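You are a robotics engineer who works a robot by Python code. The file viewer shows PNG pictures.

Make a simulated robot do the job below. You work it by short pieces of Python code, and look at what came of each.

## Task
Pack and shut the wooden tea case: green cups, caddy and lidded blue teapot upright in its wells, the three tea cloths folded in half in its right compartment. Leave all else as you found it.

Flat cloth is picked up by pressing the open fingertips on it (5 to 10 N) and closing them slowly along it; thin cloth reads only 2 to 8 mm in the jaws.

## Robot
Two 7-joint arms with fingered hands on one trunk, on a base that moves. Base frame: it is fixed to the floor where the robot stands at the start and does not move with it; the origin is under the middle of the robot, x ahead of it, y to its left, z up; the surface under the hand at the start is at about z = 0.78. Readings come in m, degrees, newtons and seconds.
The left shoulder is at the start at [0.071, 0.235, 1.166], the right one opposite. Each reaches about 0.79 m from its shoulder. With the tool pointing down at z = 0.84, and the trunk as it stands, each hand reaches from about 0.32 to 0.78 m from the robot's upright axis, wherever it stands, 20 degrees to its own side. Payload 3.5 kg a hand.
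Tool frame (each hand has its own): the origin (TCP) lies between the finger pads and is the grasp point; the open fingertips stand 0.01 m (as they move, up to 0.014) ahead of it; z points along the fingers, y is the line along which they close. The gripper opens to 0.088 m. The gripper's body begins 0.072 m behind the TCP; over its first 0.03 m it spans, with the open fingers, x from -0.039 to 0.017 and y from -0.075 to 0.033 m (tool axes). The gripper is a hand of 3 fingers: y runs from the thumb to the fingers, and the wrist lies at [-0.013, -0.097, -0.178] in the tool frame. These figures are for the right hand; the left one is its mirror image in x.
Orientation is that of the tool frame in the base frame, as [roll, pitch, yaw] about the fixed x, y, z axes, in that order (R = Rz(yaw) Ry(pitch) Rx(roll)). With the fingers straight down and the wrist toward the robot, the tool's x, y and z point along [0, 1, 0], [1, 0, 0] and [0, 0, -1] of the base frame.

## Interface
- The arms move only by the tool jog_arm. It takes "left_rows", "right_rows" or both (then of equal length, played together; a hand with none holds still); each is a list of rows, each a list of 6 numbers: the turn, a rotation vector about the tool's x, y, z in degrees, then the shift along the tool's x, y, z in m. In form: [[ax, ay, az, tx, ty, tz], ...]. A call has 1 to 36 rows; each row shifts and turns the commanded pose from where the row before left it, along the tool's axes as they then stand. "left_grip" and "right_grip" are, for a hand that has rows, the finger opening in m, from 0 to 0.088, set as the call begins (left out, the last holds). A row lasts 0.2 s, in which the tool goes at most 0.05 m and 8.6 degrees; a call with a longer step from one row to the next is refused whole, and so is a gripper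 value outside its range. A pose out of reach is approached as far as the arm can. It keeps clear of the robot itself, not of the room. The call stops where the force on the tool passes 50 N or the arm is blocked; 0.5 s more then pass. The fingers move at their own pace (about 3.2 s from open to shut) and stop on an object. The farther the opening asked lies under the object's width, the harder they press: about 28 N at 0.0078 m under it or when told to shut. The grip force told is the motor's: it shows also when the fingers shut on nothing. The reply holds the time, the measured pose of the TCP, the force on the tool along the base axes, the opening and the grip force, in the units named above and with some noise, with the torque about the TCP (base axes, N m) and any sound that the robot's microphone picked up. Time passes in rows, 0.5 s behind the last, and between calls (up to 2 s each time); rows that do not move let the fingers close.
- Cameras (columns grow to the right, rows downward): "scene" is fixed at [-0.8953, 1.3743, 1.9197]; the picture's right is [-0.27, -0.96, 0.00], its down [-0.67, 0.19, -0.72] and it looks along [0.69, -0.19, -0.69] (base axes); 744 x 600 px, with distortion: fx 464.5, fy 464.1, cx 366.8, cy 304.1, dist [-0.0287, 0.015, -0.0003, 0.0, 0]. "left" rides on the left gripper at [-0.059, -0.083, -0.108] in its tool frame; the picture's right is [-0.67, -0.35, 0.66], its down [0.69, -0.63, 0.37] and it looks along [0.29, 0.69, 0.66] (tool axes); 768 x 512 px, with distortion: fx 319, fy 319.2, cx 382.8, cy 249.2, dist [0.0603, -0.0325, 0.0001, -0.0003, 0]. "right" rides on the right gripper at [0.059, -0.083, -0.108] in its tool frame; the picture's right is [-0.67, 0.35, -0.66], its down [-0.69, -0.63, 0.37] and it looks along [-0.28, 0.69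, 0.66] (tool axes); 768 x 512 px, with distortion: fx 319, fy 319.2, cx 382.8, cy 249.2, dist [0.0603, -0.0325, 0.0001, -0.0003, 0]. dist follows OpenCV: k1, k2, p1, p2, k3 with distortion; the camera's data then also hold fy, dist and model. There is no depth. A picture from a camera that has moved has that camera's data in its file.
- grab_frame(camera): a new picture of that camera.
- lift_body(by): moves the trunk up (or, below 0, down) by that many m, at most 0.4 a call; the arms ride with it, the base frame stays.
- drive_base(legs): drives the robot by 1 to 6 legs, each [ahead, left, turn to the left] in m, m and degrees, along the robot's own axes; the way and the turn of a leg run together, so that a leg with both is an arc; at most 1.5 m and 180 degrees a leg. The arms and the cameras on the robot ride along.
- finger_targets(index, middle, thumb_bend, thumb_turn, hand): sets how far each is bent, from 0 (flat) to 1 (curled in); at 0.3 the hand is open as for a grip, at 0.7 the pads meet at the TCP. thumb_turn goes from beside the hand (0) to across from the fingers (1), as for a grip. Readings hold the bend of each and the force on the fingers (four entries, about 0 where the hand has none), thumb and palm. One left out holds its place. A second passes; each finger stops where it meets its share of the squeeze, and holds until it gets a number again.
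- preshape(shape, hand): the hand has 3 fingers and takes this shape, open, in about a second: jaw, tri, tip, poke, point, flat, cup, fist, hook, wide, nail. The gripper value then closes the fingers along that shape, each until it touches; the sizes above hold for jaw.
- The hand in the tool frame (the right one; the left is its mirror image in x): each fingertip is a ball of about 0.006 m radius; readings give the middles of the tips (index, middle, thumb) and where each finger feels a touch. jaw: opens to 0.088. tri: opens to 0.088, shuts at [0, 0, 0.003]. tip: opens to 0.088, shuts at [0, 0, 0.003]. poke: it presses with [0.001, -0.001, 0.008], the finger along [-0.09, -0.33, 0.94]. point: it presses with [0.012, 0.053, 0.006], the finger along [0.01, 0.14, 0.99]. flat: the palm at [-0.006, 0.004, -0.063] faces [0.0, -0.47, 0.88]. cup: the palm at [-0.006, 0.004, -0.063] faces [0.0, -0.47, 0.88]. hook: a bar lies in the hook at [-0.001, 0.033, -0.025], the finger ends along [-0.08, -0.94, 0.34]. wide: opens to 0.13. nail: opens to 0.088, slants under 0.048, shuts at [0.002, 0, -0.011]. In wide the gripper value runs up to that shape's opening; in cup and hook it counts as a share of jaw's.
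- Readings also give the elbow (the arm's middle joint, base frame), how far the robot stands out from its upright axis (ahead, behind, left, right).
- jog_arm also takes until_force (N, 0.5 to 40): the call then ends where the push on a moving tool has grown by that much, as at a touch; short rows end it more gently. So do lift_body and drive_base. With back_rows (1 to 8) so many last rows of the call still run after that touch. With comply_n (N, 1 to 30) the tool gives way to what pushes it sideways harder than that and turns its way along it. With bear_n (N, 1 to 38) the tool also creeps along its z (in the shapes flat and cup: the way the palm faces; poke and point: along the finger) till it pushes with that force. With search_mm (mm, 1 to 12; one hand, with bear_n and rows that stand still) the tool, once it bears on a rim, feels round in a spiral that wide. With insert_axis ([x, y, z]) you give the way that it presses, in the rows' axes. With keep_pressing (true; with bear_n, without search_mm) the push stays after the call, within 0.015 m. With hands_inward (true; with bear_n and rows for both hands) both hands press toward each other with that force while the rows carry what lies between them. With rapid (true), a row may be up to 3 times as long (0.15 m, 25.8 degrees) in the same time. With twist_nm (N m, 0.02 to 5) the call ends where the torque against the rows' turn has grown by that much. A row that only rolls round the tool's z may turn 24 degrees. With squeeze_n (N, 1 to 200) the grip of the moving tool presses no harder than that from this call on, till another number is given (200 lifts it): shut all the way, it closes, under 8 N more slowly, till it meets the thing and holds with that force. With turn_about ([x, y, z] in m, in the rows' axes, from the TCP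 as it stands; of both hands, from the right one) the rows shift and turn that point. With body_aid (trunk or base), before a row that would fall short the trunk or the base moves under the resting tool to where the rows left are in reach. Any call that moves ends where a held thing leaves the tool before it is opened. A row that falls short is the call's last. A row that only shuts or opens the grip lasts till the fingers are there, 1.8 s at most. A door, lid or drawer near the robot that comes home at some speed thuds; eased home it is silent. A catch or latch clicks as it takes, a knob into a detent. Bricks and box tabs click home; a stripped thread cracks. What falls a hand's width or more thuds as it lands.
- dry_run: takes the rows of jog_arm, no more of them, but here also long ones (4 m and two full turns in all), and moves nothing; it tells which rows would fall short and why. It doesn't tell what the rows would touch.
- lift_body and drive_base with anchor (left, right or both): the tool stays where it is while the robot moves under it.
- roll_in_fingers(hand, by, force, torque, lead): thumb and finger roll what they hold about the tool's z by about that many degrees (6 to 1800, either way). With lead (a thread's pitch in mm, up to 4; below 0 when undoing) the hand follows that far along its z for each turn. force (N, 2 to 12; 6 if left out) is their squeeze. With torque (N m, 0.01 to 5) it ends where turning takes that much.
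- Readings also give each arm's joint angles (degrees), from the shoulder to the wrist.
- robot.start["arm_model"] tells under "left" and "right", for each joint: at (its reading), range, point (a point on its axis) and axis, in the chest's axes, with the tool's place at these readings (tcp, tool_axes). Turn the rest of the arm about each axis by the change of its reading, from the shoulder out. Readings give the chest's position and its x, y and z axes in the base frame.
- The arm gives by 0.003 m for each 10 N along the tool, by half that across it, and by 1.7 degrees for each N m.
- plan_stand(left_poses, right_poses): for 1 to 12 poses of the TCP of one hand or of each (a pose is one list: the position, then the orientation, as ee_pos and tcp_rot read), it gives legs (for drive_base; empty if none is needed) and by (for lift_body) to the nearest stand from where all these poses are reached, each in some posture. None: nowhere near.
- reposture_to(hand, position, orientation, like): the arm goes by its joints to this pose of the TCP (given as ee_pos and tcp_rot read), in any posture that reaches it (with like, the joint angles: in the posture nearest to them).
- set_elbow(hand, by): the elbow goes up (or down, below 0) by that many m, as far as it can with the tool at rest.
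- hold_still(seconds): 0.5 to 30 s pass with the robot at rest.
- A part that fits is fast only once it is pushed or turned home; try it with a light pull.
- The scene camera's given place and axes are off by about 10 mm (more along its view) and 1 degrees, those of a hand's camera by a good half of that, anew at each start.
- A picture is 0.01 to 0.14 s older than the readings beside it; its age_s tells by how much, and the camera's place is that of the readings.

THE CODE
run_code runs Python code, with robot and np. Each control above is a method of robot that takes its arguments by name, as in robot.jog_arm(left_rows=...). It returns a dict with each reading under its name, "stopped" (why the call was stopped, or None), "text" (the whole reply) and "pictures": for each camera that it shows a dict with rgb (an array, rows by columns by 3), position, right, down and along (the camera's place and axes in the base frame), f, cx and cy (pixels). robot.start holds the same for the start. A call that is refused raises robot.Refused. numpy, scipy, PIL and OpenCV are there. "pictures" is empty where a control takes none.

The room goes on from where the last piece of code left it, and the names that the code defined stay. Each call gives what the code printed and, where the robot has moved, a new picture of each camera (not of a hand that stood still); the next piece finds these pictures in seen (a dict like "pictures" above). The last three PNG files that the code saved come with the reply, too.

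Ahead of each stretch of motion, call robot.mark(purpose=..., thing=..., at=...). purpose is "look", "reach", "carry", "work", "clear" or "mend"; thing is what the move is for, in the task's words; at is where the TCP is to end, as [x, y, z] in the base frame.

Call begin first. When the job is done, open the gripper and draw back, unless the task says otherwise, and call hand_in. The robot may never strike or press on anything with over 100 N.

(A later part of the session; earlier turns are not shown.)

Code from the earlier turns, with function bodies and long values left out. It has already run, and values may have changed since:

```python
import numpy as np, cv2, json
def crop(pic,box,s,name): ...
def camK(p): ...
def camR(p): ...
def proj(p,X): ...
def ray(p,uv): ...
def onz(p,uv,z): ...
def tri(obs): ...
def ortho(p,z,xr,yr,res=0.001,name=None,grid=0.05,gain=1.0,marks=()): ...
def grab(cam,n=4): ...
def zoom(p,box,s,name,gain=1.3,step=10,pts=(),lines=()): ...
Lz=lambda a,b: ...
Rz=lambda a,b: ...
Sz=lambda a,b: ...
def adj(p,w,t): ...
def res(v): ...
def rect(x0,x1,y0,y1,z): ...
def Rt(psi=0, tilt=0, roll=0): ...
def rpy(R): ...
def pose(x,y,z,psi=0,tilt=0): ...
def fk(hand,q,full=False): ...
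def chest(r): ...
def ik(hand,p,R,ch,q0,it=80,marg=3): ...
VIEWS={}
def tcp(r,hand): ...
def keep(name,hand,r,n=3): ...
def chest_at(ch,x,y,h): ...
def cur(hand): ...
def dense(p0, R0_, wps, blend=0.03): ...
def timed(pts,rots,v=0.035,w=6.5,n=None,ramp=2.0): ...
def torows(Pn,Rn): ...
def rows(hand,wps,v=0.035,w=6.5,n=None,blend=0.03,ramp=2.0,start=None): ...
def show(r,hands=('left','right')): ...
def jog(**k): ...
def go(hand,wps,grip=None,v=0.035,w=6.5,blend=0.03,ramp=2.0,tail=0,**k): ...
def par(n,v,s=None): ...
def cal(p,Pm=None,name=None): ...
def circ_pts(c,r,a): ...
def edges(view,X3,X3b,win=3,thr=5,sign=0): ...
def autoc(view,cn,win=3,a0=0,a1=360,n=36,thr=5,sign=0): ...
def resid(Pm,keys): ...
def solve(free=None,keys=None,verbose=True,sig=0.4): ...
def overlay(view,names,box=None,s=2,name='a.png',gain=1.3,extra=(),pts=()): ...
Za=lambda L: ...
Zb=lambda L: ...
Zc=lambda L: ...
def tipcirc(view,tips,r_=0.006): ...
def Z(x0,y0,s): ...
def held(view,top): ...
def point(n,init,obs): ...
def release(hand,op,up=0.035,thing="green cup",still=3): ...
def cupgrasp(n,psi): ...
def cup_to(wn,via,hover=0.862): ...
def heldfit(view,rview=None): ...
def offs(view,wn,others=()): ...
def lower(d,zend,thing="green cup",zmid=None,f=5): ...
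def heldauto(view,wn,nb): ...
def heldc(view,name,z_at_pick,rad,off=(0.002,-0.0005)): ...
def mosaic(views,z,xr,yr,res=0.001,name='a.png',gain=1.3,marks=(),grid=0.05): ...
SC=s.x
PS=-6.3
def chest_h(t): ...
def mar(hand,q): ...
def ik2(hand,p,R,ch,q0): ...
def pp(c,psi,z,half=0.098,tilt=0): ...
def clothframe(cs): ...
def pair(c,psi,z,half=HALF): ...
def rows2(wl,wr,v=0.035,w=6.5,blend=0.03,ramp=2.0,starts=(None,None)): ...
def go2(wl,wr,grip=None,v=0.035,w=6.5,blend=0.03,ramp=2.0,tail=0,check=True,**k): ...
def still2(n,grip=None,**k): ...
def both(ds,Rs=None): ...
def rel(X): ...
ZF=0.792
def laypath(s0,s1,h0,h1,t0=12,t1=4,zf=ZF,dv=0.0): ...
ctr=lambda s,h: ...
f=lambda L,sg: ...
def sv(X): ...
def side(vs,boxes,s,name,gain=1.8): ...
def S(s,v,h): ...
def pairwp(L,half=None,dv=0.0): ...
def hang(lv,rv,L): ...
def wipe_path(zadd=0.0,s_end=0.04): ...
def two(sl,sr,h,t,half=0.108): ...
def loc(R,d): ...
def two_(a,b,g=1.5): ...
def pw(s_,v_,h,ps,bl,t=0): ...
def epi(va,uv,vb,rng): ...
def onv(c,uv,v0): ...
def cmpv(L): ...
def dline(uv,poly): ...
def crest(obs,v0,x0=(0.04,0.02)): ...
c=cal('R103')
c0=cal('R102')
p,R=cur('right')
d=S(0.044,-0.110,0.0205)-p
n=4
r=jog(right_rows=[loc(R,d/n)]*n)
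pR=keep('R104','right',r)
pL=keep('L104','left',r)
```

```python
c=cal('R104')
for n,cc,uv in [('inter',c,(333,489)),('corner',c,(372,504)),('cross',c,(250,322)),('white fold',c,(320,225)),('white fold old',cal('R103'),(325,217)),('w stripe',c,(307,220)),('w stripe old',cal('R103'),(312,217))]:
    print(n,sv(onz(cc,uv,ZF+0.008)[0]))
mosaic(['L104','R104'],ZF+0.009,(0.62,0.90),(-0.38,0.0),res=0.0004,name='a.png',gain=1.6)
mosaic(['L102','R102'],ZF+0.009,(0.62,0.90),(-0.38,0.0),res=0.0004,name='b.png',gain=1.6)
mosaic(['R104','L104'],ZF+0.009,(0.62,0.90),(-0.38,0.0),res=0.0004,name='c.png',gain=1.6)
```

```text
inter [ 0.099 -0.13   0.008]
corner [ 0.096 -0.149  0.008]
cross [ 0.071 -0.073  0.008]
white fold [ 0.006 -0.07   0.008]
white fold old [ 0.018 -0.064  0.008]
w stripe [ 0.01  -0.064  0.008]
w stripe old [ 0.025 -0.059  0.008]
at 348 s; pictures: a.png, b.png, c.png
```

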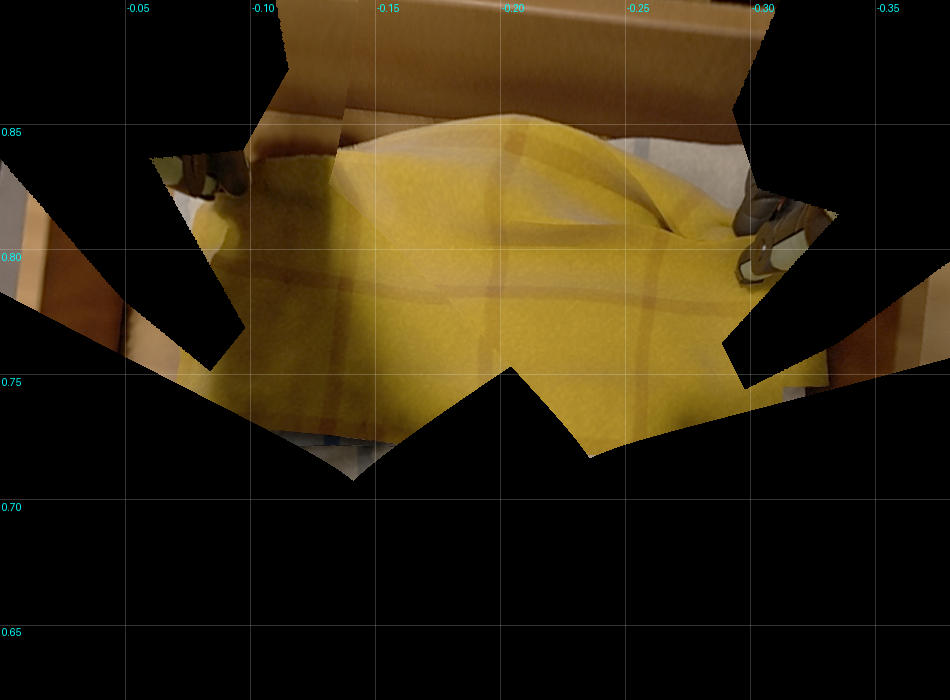

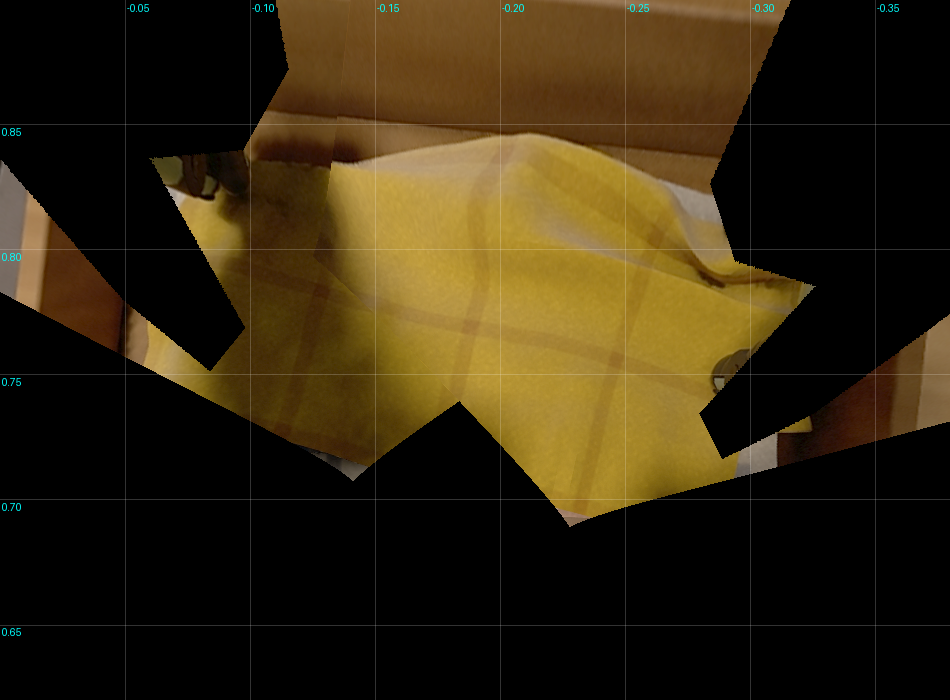

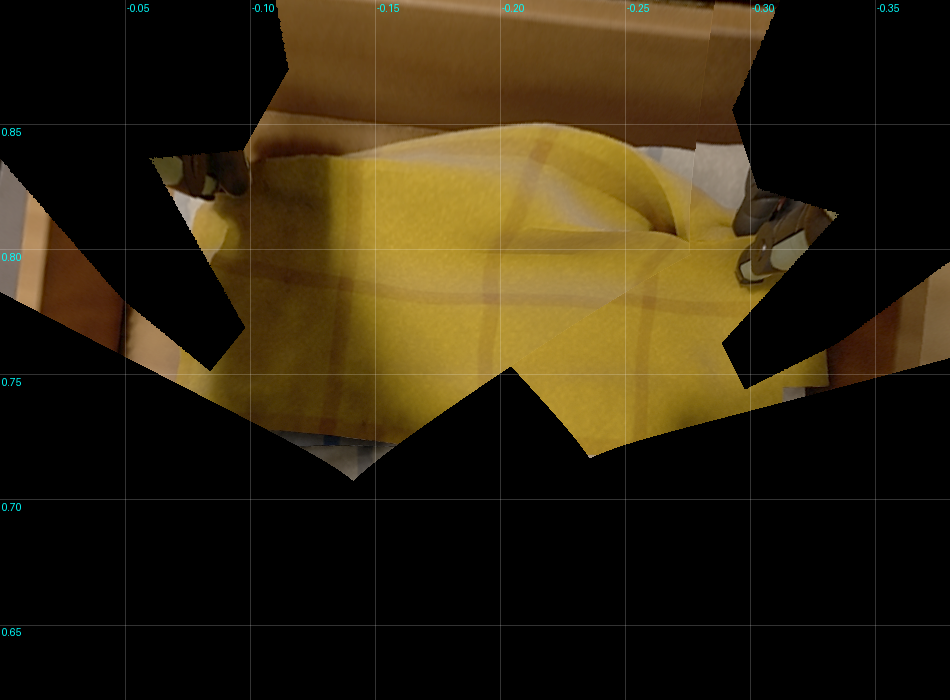

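```python
sc=grab('scene',4);scc=adj(sc,SC[:3],SC[3:])
for uv in [(422,174),(459,246),(520,240),(600,231)]:
    X=onz(scc,uv,0.783)[0];print(uv,X.round(3),sv(X))
mosaic([scc],0.783,(0.25,1.05),(-0.5,0.7),res=0.0012,name='a.png',gain=1.6,grid=0.1)
print(sorted(VIEWS.keys()))
```

```text
(422, 174) [1.03  0.545 0.783] [-0.09   0.754 -0.009]
(459, 246) [0.446 0.611 0.783] [ 0.498  0.756 -0.009]
(520, 240) [0.413 0.357 0.783] [ 0.503  0.5   -0.009]
(600, 231) [0.374 0.005 0.783] [ 0.503  0.146 -0.009]
['L0', 'L1', 'L10', 'L100', 'L102', 'L103', 'L104', 'L11', 'L12', 'L13', 'L14', 'L15', 'L16', 'L17', 'L18', 'L19', 'L2', 'L20', 'L21', 'L22', 'L23', 'L24', 'L25', 'L26', 'L28', 'L29', 'L3', 'L30', 'L31', 'L32', 'L33', 'L34', 'L35', 'L36', 'L37', 'L38', 'L39', 'L4', 'L41', 'L42', 'L43', 'L44', 'L45', 'L46', 'L47', 'L48', 'L49', 'L5', 'L50', 'L6', 'L60', 'L61', 'L62', 'L63', 'L64', 'L65', 'L66', 'L67', 'L68', 'L69', 'L7', 'L70', 'L71', 'L72', 'L73', 'L74', 'L75', 'L76', 'L77', 'L78', 'L79', 'L8', 'L80', 'L81', 'L82', 'L83', 'L84', 'L86', 'L87', 'L88', 'L89', 'L9', 'L90', 'L91', 'L92', 'L93', 'L94', 'L96', 'L97', 'L98', 'Lq', 'R0', 'R1', 'R10', 'R100', 'R101', 'R102', 'R103', 'R104', 'R16', 'R17', 'R19', 'R2', 'R23', 'R26', 'R27', 'R28', 'R29', 'R30', 'R31', 'R32', 'R33', 'R34', 'R35', 'R36', 'R37', 'R38', 'R39', 'R40', 'R41', 'R42', 'R43', 'R44', 'R45', 'R46', 'R47', 'R48', 'R49', 'R50', 'R6', 'R60', 'R61', 'R62', 'R63', 'R64', 'R65', 'R66', 'R67', 'R68', 'R7', 'R70', 'R71', 'R72', 'R73', 'R74', 'R75', 'R76', 'R77', 'R78', 'R79', 'R8', 'R80', 'R81', 'R82', 'R83', 'R84', 'R85', 'R86', 'R87', 'R88', 'R89', 'R9', 'R90', 'R91', 'R92', 'R93', 'R94', 'R95', 'R96', 'R97', 'R98', 'R99', 'Rq']
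at 348 s; pictures: a.png
```

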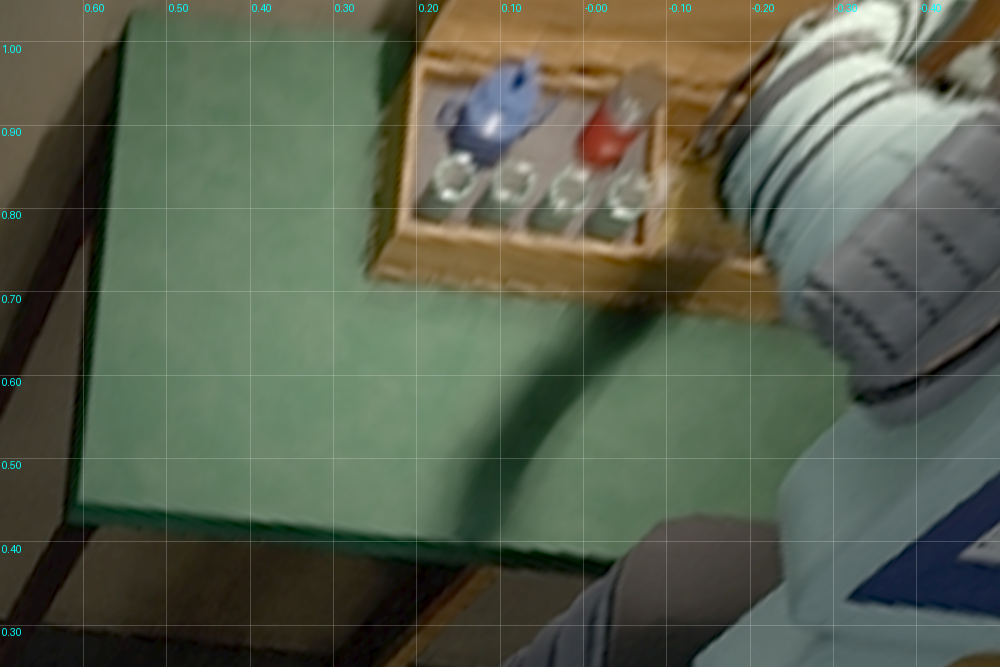

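```python
robot.mark(purpose='mend',thing='yellow tea cloth',at=[float(x) for x in S(0.055,-0.10,0.06)])
r=go('right',[(S(0.055,-0.100,0.058),Rt(PS,7))],v=0.014)
print(r['right_fingertips'],sv(r['right_ee_pos']))
pR=keep('R105','right',r);pL=keep('L105','left',r)
zoom(pR,(0,0,768,512),1.5,'a.png',step=50)
zoom(pL,(0,0,768,512),1.5,'b.png',step=50)
```

```text
t 349.8 stopped: None
right pos [0.7919, -0.2888, 0.8501] rot [173.2, -0.2, 83.7] F [-1.1, 0.1, -0.9] T [0.14, -0.24, -0.12] open 0.0 gf 10.0 ff [0.1, 0.0, 0.1, 0.1, 0.0, 0.0] q [61.5, 26.9, -37.1, 59.8, 44.1, -66.7, 55.3] el [0.399, -0.385, 1.016]
  >> right joints allow a turn about the tool's z of: [60.0, -50.0]
[[0.0044, 0.0016, 0.0029], [-0.0094, 0.0013, 0.005], [0.0, -0.012, 0.0045]] [ 0.055 -0.1    0.058]
at 350 s; pictures: scene, right, a.png, b.png
```

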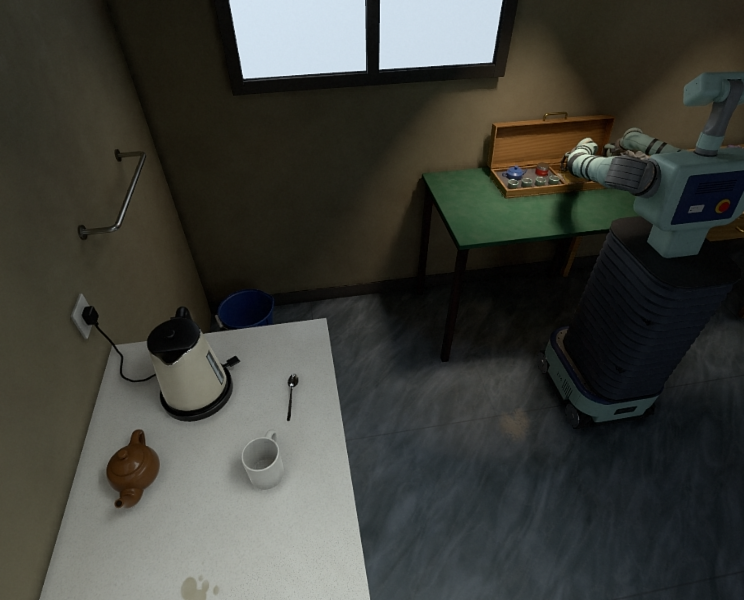

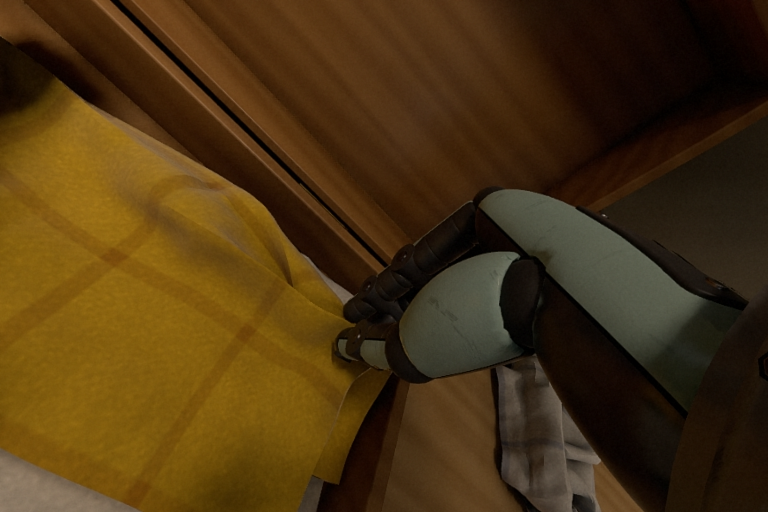

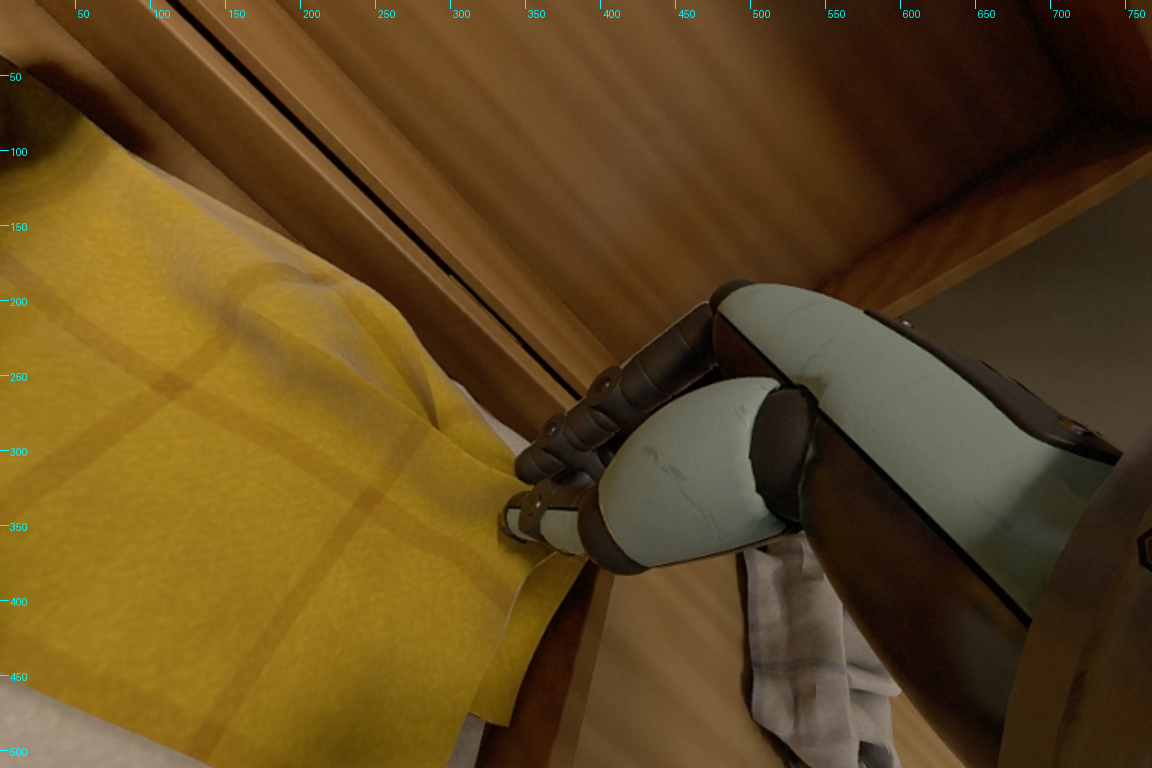

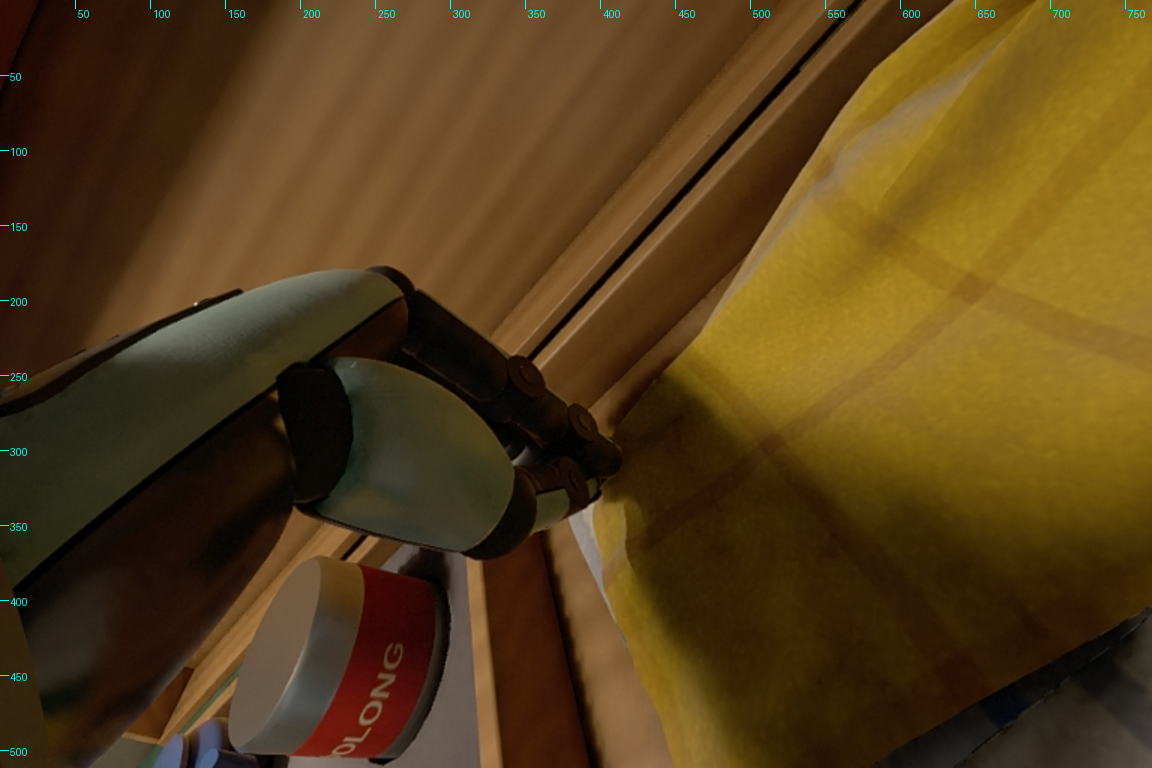

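```python
hang('L105','R105',[('cross mid',(645,192),(113,256)),('mid stripe at centre',(555,125),(200,182))])
c=cal('R105')
for n,uv,h in [('upper edge a',(0,449),0.009),('upper edge b',(140,511),0.009),('lower corner',(339,484),0.008),('inter',(312,474),0.009),('white side',(323,482),0.005),('white side2',(316,510),0.005),('white back',(301,253),0.008),('white back2',(350,293),0.008)]:
    print(n,sv(onz(c,uv,ZF+h)[0]))
zoom(pR,(260,220,440,512),3.5,'a.png',gain=1.8,step=20)
mosaic(['L105','R105'],ZF+0.009,(0.62,0.90),(-0.38,0.0),res=0.0004,name='b.png',gain=1.6)
```

```text
cross mid [ 0.073 -0.009  0.004] 1.6
mid stripe at centre [ 0.036 -0.009  0.028] 5.8
upper edge a [ 0.137 -0.035  0.009]
upper edge b [ 0.134 -0.078  0.009]
lower corner [ 0.097 -0.148  0.008]
inter [ 0.099 -0.132  0.009]
white side [ 0.098 -0.141  0.005]
white side2 [ 0.108 -0.143  0.005]
white back [ 0.007 -0.067  0.008]
white back2 [ 0.004 -0.109  0.008]
at 350 s; pictures: a.png, b.png
```

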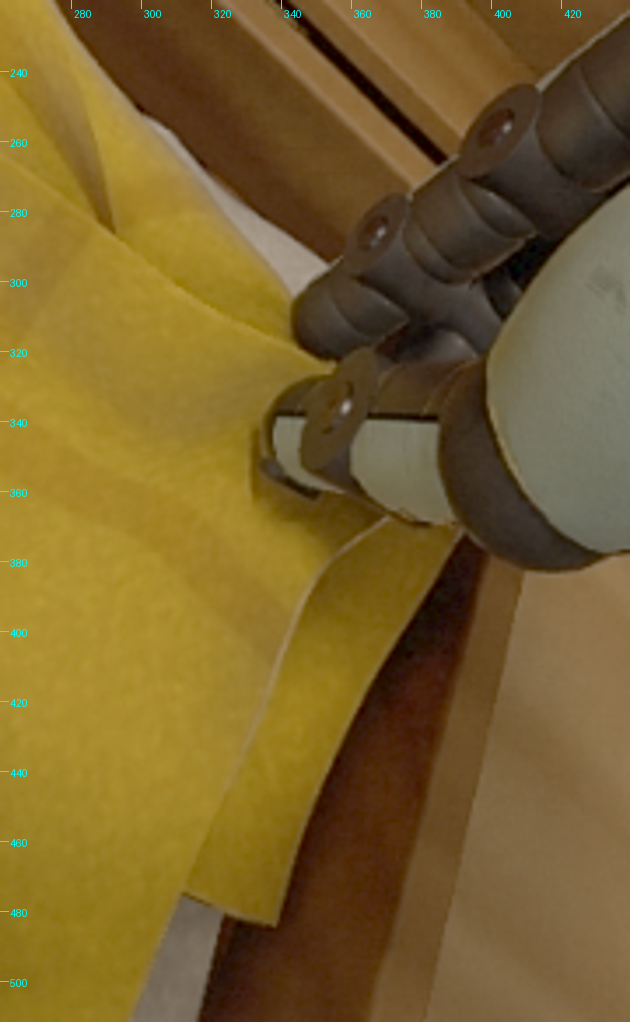

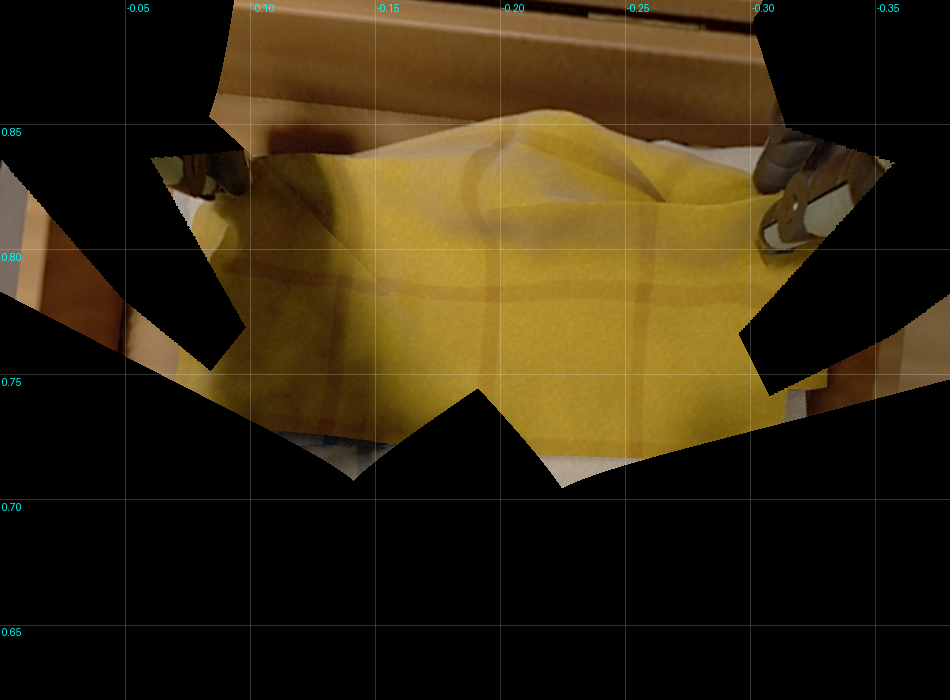

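```python
robot.mark(purpose='mend',thing='yellow tea cloth',at=[float(x) for x in S(0.10,-0.088,0.10)])
r=go('right',[(S(0.100,-0.088,0.098),Rt(PS,7))],v=0.016)
print(r['right_fingertips'],sv(r['right_ee_pos']))
pR=keep('R106','right',r);pL=keep('L106','left',r)
zoom(pR,(0,0,768,512),1.5,'a.png',step=50)
zoom(pL,(0,0,768,512),1.5,'b.png',step=50)
```

```text
t 351.5 stopped: None
right pos [0.7485, -0.2713, 0.8897] rot [173.2, -0.2, 83.7] F [1.1, 1.2, -0.8] T [0.07, 0.05, -0.12] open 0.0 gf 10.2 ff [0.0, 0.0, 0.0, 0.1, 0.0, 0.0] q [57.2, 31.4, -35.6, 79.8, 48.1, -82.9, 66.5] el [0.381, -0.412, 1.008]
  >> right joints allow a turn about the tool's z of: [90.0, -90.0]
[[0.0044, 0.0016, 0.0029], [-0.0094, 0.0013, 0.005], [0.0, -0.012, 0.0045]] [ 0.1   -0.088  0.098]
at 352 s; pictures: scene, right, a.png, b.png
```

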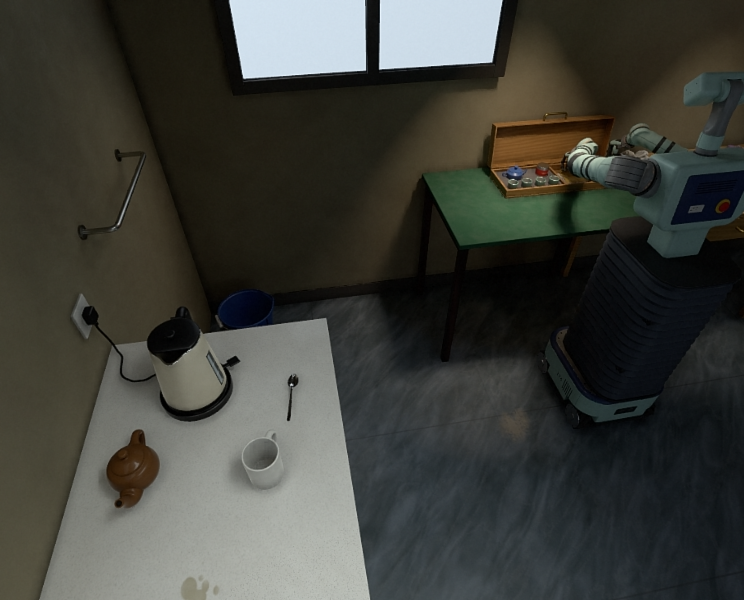

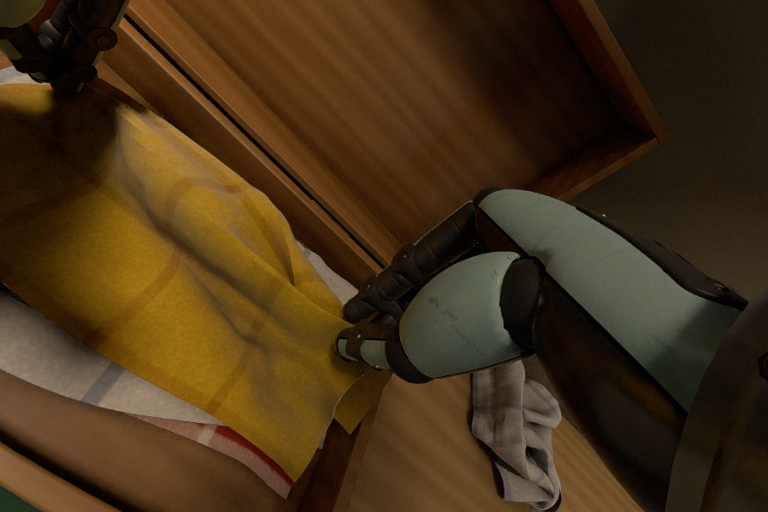

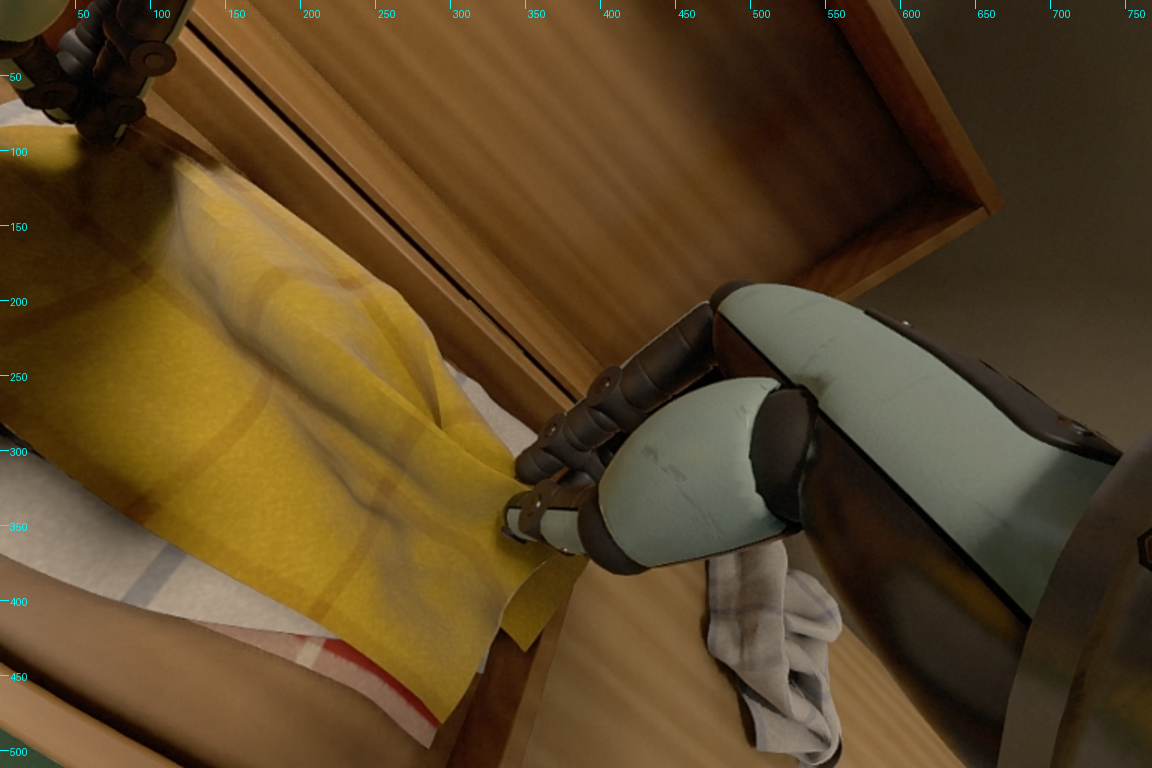

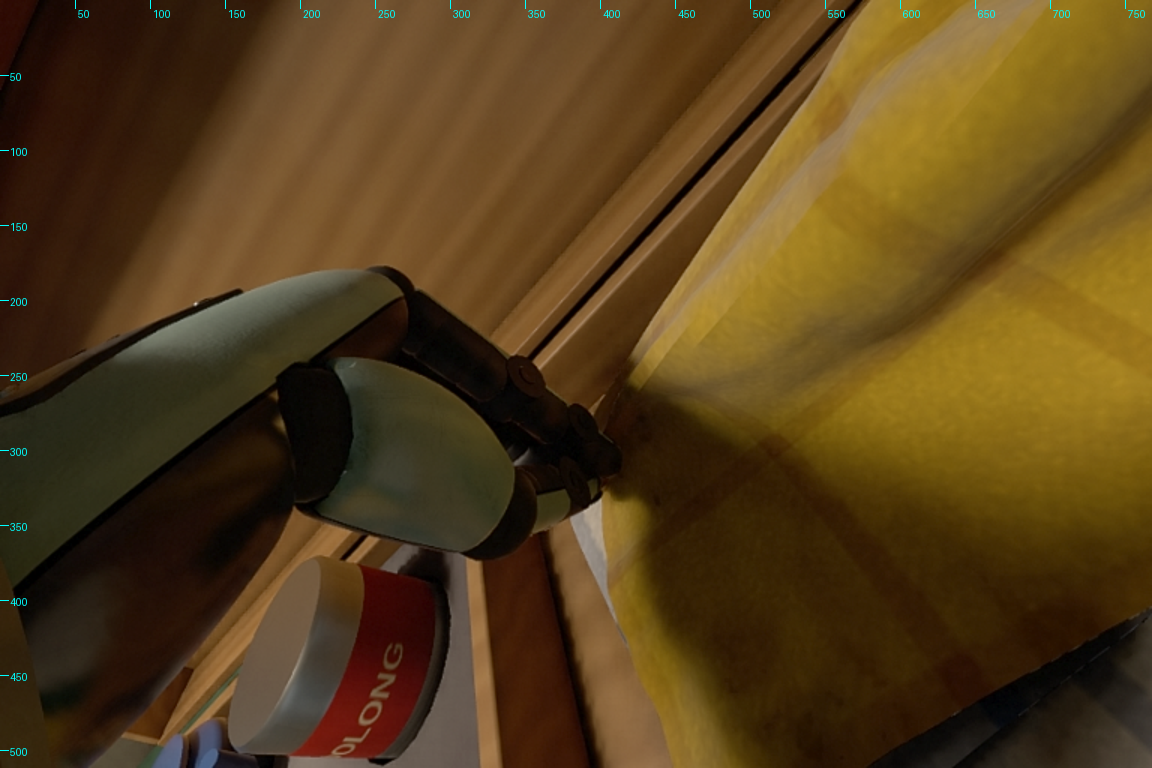

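```python
c=cal('R106')
zoom(pR,(200,320,420,512),5,'a.png',gain=1.8,step=10)
P=np.array(r['right_ee_pos']);_,R=cur('right');pin=P+R@np.array([-0.002,-0.005,0.004]);print('pinch',sv(pin))
for n,uv in [('upper corner',(293,483)),('lower corner',(350,433)),('inter',(333,417)),('upper edge@stripe2',(207,415)),('upper edge@mid',(90,348))]:
    print(n,[ (list(sv(onz(c,uv,ZF+h)[0])),round(float(np.linalg.norm(onz(c,uv,ZF+h)[0]-pin)),3)) for h in (0.006,0.012,0.02,0.03)])
for n,uv,h in [('red corner',(286,498),0.004),('red/white',(125,412),0.004),('white edge',(222,424),0.007),('white edge l',(0,369),0.006),('white side',(322,448),0.006),('white back',(320,258),0.008)]:
    print(n,sv(onz(c,uv,ZF+h)[0]))
hang('L106','R106',[('cross mid',(668,172),(182,250)),('edge left stripe',(640,453),(0,262))])
mosaic(['L106','R106'],ZF+0.007,(0.62,0.90),(-0.38,0.0),res=0.0004,name='b.png',gain=1.6)
```

```text
pinch [ 0.105 -0.09   0.093]
upper corner [([np.float64(0.141), np.float64(-0.135), np.float64(0.006)], 0.105), ([np.float64(0.143), np.float64(-0.132), np.float64(0.012)], 0.099), ([np.float64(0.145), np.float64(-0.127), np.float64(0.02)], 0.091), ([np.float64(0.147), np.float64(-0.122), np.float64(0.03)], 0.083)]
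lower corner [([np.float64(0.102), np.float64(-0.159), np.float64(0.006)], 0.112), ([np.float64(0.105), np.float64(-0.155), np.float64(0.012)], 0.104), ([np.float64(0.109), np.float64(-0.15), np.float64(0.02)], 0.095), ([np.float64(0.113), np.float64(-0.144), np.float64(0.03)], 0.083)]
inter [([np.float64(0.101), np.float64(-0.143), np.float64(0.006)], 0.102), ([np.float64(0.104), np.float64(-0.14), np.float64(0.012)], 0.095), ([np.float64(0.107), np.float64(-0.135), np.float64(0.02)], 0.086), ([np.float64(0.112), np.float64(-0.129), np.float64(0.03)], 0.075)]
upper edge@stripe2 [([np.float64(0.137), np.float64(-0.075), np.float64(0.006)], 0.094), ([np.float64(0.138), np.float64(-0.073), np.float64(0.012)], 0.089), ([np.float64(0.14), np.float64(-0.072), np.float64(0.02)], 0.083), ([np.float64(0.143), np.float64(-0.069), np.float64(0.03)], 0.077)]
upper edge@mid [([np.float64(0.139), np.float64(-0.014), np.float64(0.006)], 0.12), ([np.float64(0.141), np.float64(-0.015), np.float64(0.012)], 0.116), ([np.float64(0.143), np.float64(-0.016), np.float64(0.02)], 0.111), ([np.float64(0.145), np.float64(-0.017), np.float64(0.03)], 0.105)]
red corner [ 0.148 -0.136  0.004]
red/white [ 0.151 -0.044  0.004]
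white edge [ 0.137 -0.083  0.007]
white edge l [0.161 0.002 0.006]
white side [ 0.119 -0.144  0.006]
white back [ 0.007 -0.075  0.008]
cross mid [ 0.088 -0.008  0.027] 1.4
edge left stripe [ 0.122  0.055 -0.041] 15.8
at 352 s; pictures: a.png, b.png
```

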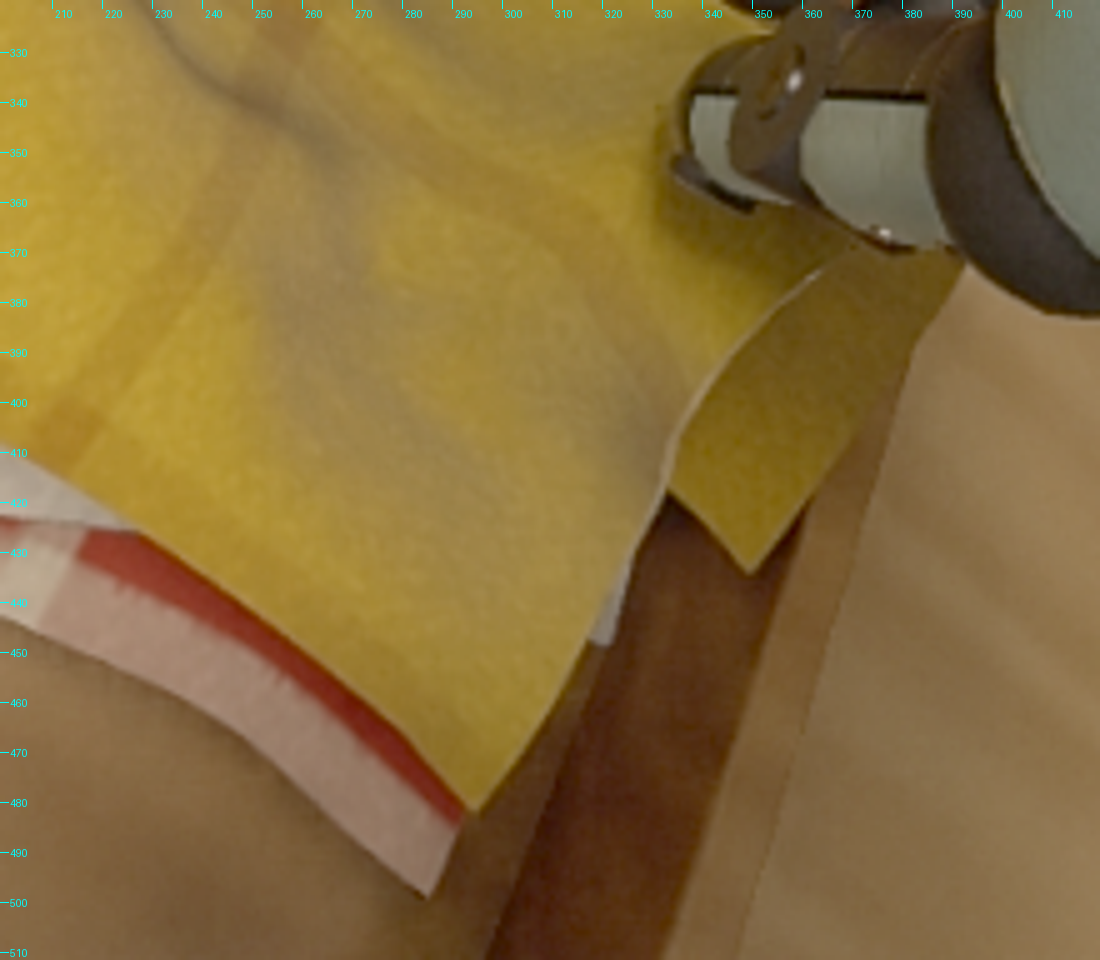

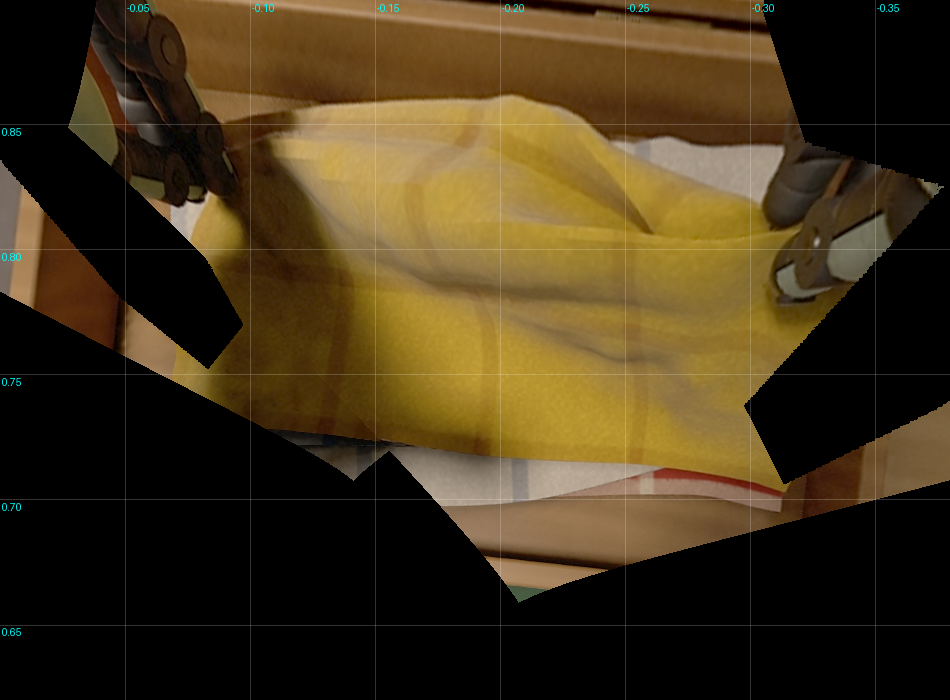

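```python
zoom(pR,(0,0,300,300),3.3,'a.png',gain=2.0,step=20)
zoom(pL,(340,0,680,400),2.6,'b.png',gain=2.0,step=20)
cl,cr=cal('L106'),cal('R106');print(sv(cl['position']),sv(cr['position']))
for v0 in(0.11,0.09,0.07,0.05,0.03,0.0):
    print(v0,[ (tuple(proj(cl,S(s_,v0,h))[0].round()),tuple(proj(cr,S(s_,v0,h))[0].round())) for s_,h in[(0.04,0.02),(0.05,0.04)]])
```

```text
[0.155 0.035 0.126] [ 0.19  -0.033  0.199]
0.11 [((np.float64(375.0), np.float64(314.0)), (np.float64(59.0), np.float64(59.0))), ((np.float64(349.0), np.float64(315.0)), (np.float64(44.0), np.float64(32.0)))]
0.09 [((np.float64(401.0), np.float64(290.0)), (np.float64(91.0), np.float64(88.0))), ((np.float64(378.0), np.float64(288.0)), (np.float64(79.0), np.float64(64.0)))]
0.07 [((np.float64(428.0), np.float64(264.0)), (np.float64(123.0), np.float64(116.0))), ((np.float64(408.0), np.float64(258.0)), (np.float64(114.0), np.float64(95.0)))]
0.05 [((np.float64(458.0), np.float64(236.0)), (np.float64(154.0), np.float64(143.0))), ((np.float64(441.0), np.float64(226.0)), (np.float64(149.0), np.float64(126.0)))]
0.03 [((np.float64(490.0), np.float64(205.0)), (np.float64(183.0), np.float64(168.0))), ((np.float64(477.0), np.float64(190.0)), (np.float64(181.0), np.float64(154.0)))]
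0.0 [((np.float64(545.0), np.float64(154.0)), (np.float64(223.0), np.float64(203.0))), ((np.float64(540.0), np.float64(129.0)), (np.float64(226.0), np.float64(193.0)))]
at 352 s; pictures: a.png, b.png
```

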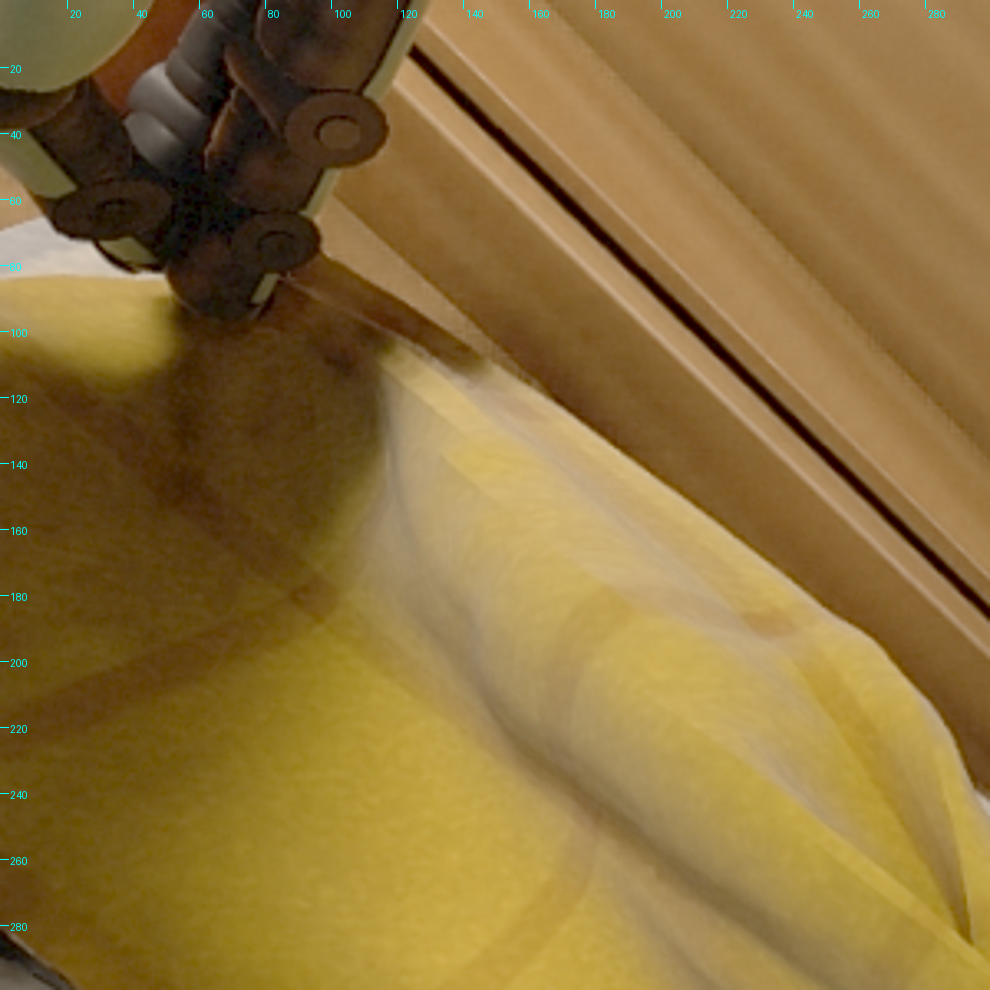

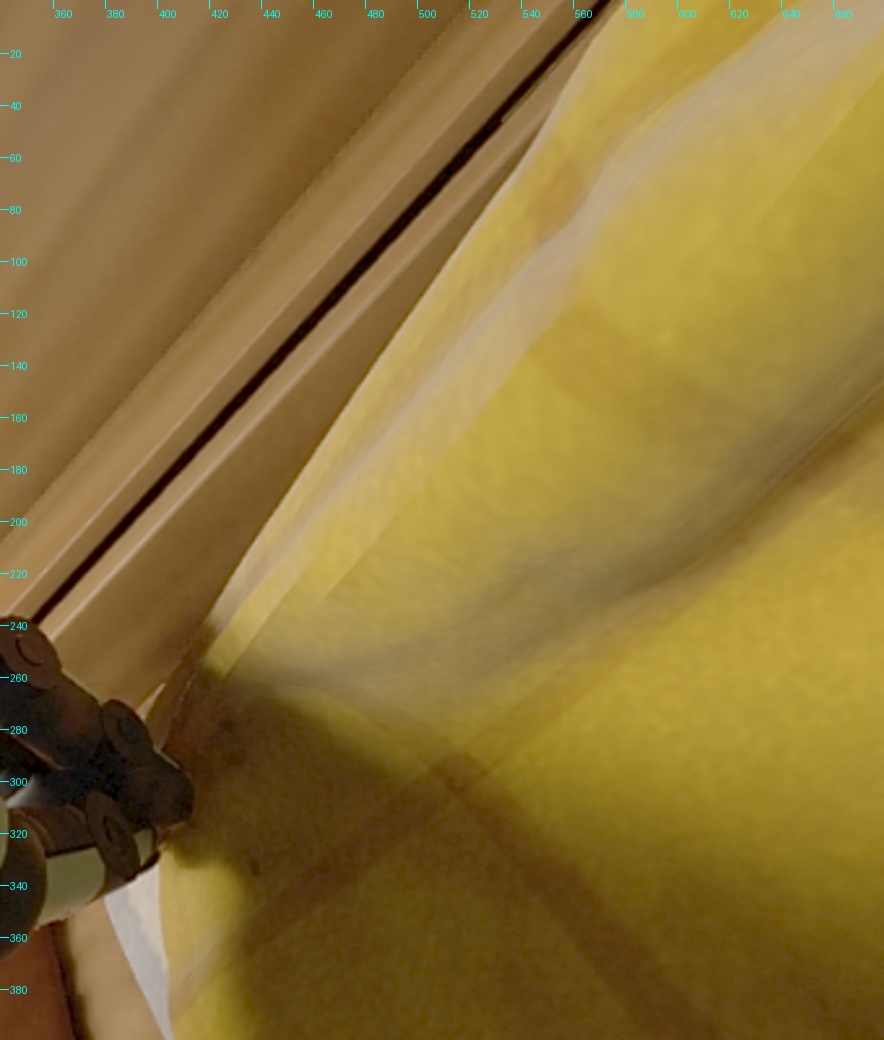

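```python
robot.mark(purpose='mend',thing='yellow tea cloth',at=[float(x) for x in S(0.062,0.09,0.07)])
a,b=rows2([(S(0.064,0.092,0.072),Rt(PS,8))],[(S(0.115,-0.088,0.122),Rt(PS,9))],v=0.012)
print(len(a),robot.dry_run(left_rows=a,right_rows=b)['text'])
r=jog(left_rows=a,right_rows=b,left_grip=0.044)
pR=keep('R107','right',r);pL=keep('L107','left',r)
zoom(pR,(0,0,400,400),2.5,'a.png',gain=1.8,step=20)
zoom(pL,(300,100,700,512),2.5,'b.png',gain=1.8,step=20)
```

```text
6 every row is in reach
left fingertips at the last pose, as now bent (base frame): [[0.805, -0.103, 0.862], [0.809, -0.087, 0.861], [0.803, -0.094, 0.864]]
right fingertips at the last pose, as now bent (base frame): [[0.737, -0.265, 0.911], [0.734, -0.28, 0.909], [0.723, -0.269, 0.908]]
t 353.4 stopped: None
left pos [0.8043, -0.0966, 0.8638] rot [172.2, 0.2, 83.4] F [0.0, 0.1, 1.3] T [0.21, 0.33, -0.27] open 0.0446 gf 0.0 ff [0.1, 0.1, 0.1, 0.0, 0.0, 0.1] q [75.4, 15.9, -57.4, 50.9, 46.2, -67.5, 75.5] el [0.486, 0.139, 1.058]
right pos [0.7336, -0.2698, 0.9136] rot [170.9, 0.1, 83.8] F [0.8, 0.9, -0.7] T [0.0, 0.28, -0.11] open 0.0 gf 10.1 ff [0.0, 0.0, 0.0, 0.0, 0.1, 0.0] q [55.6, 33.3, -34.1, 87.8, 48.4, -88.1, 70.1] el [0.374, -0.422, 1.006]
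  >> left joints allow a turn about the tool's z of: [50.0, -30.0]
  >> right joints allow a turn about the tool's z of: [100.0, -100.0]
at 353 s; pictures: scene, right, left, a.png, b.png
```

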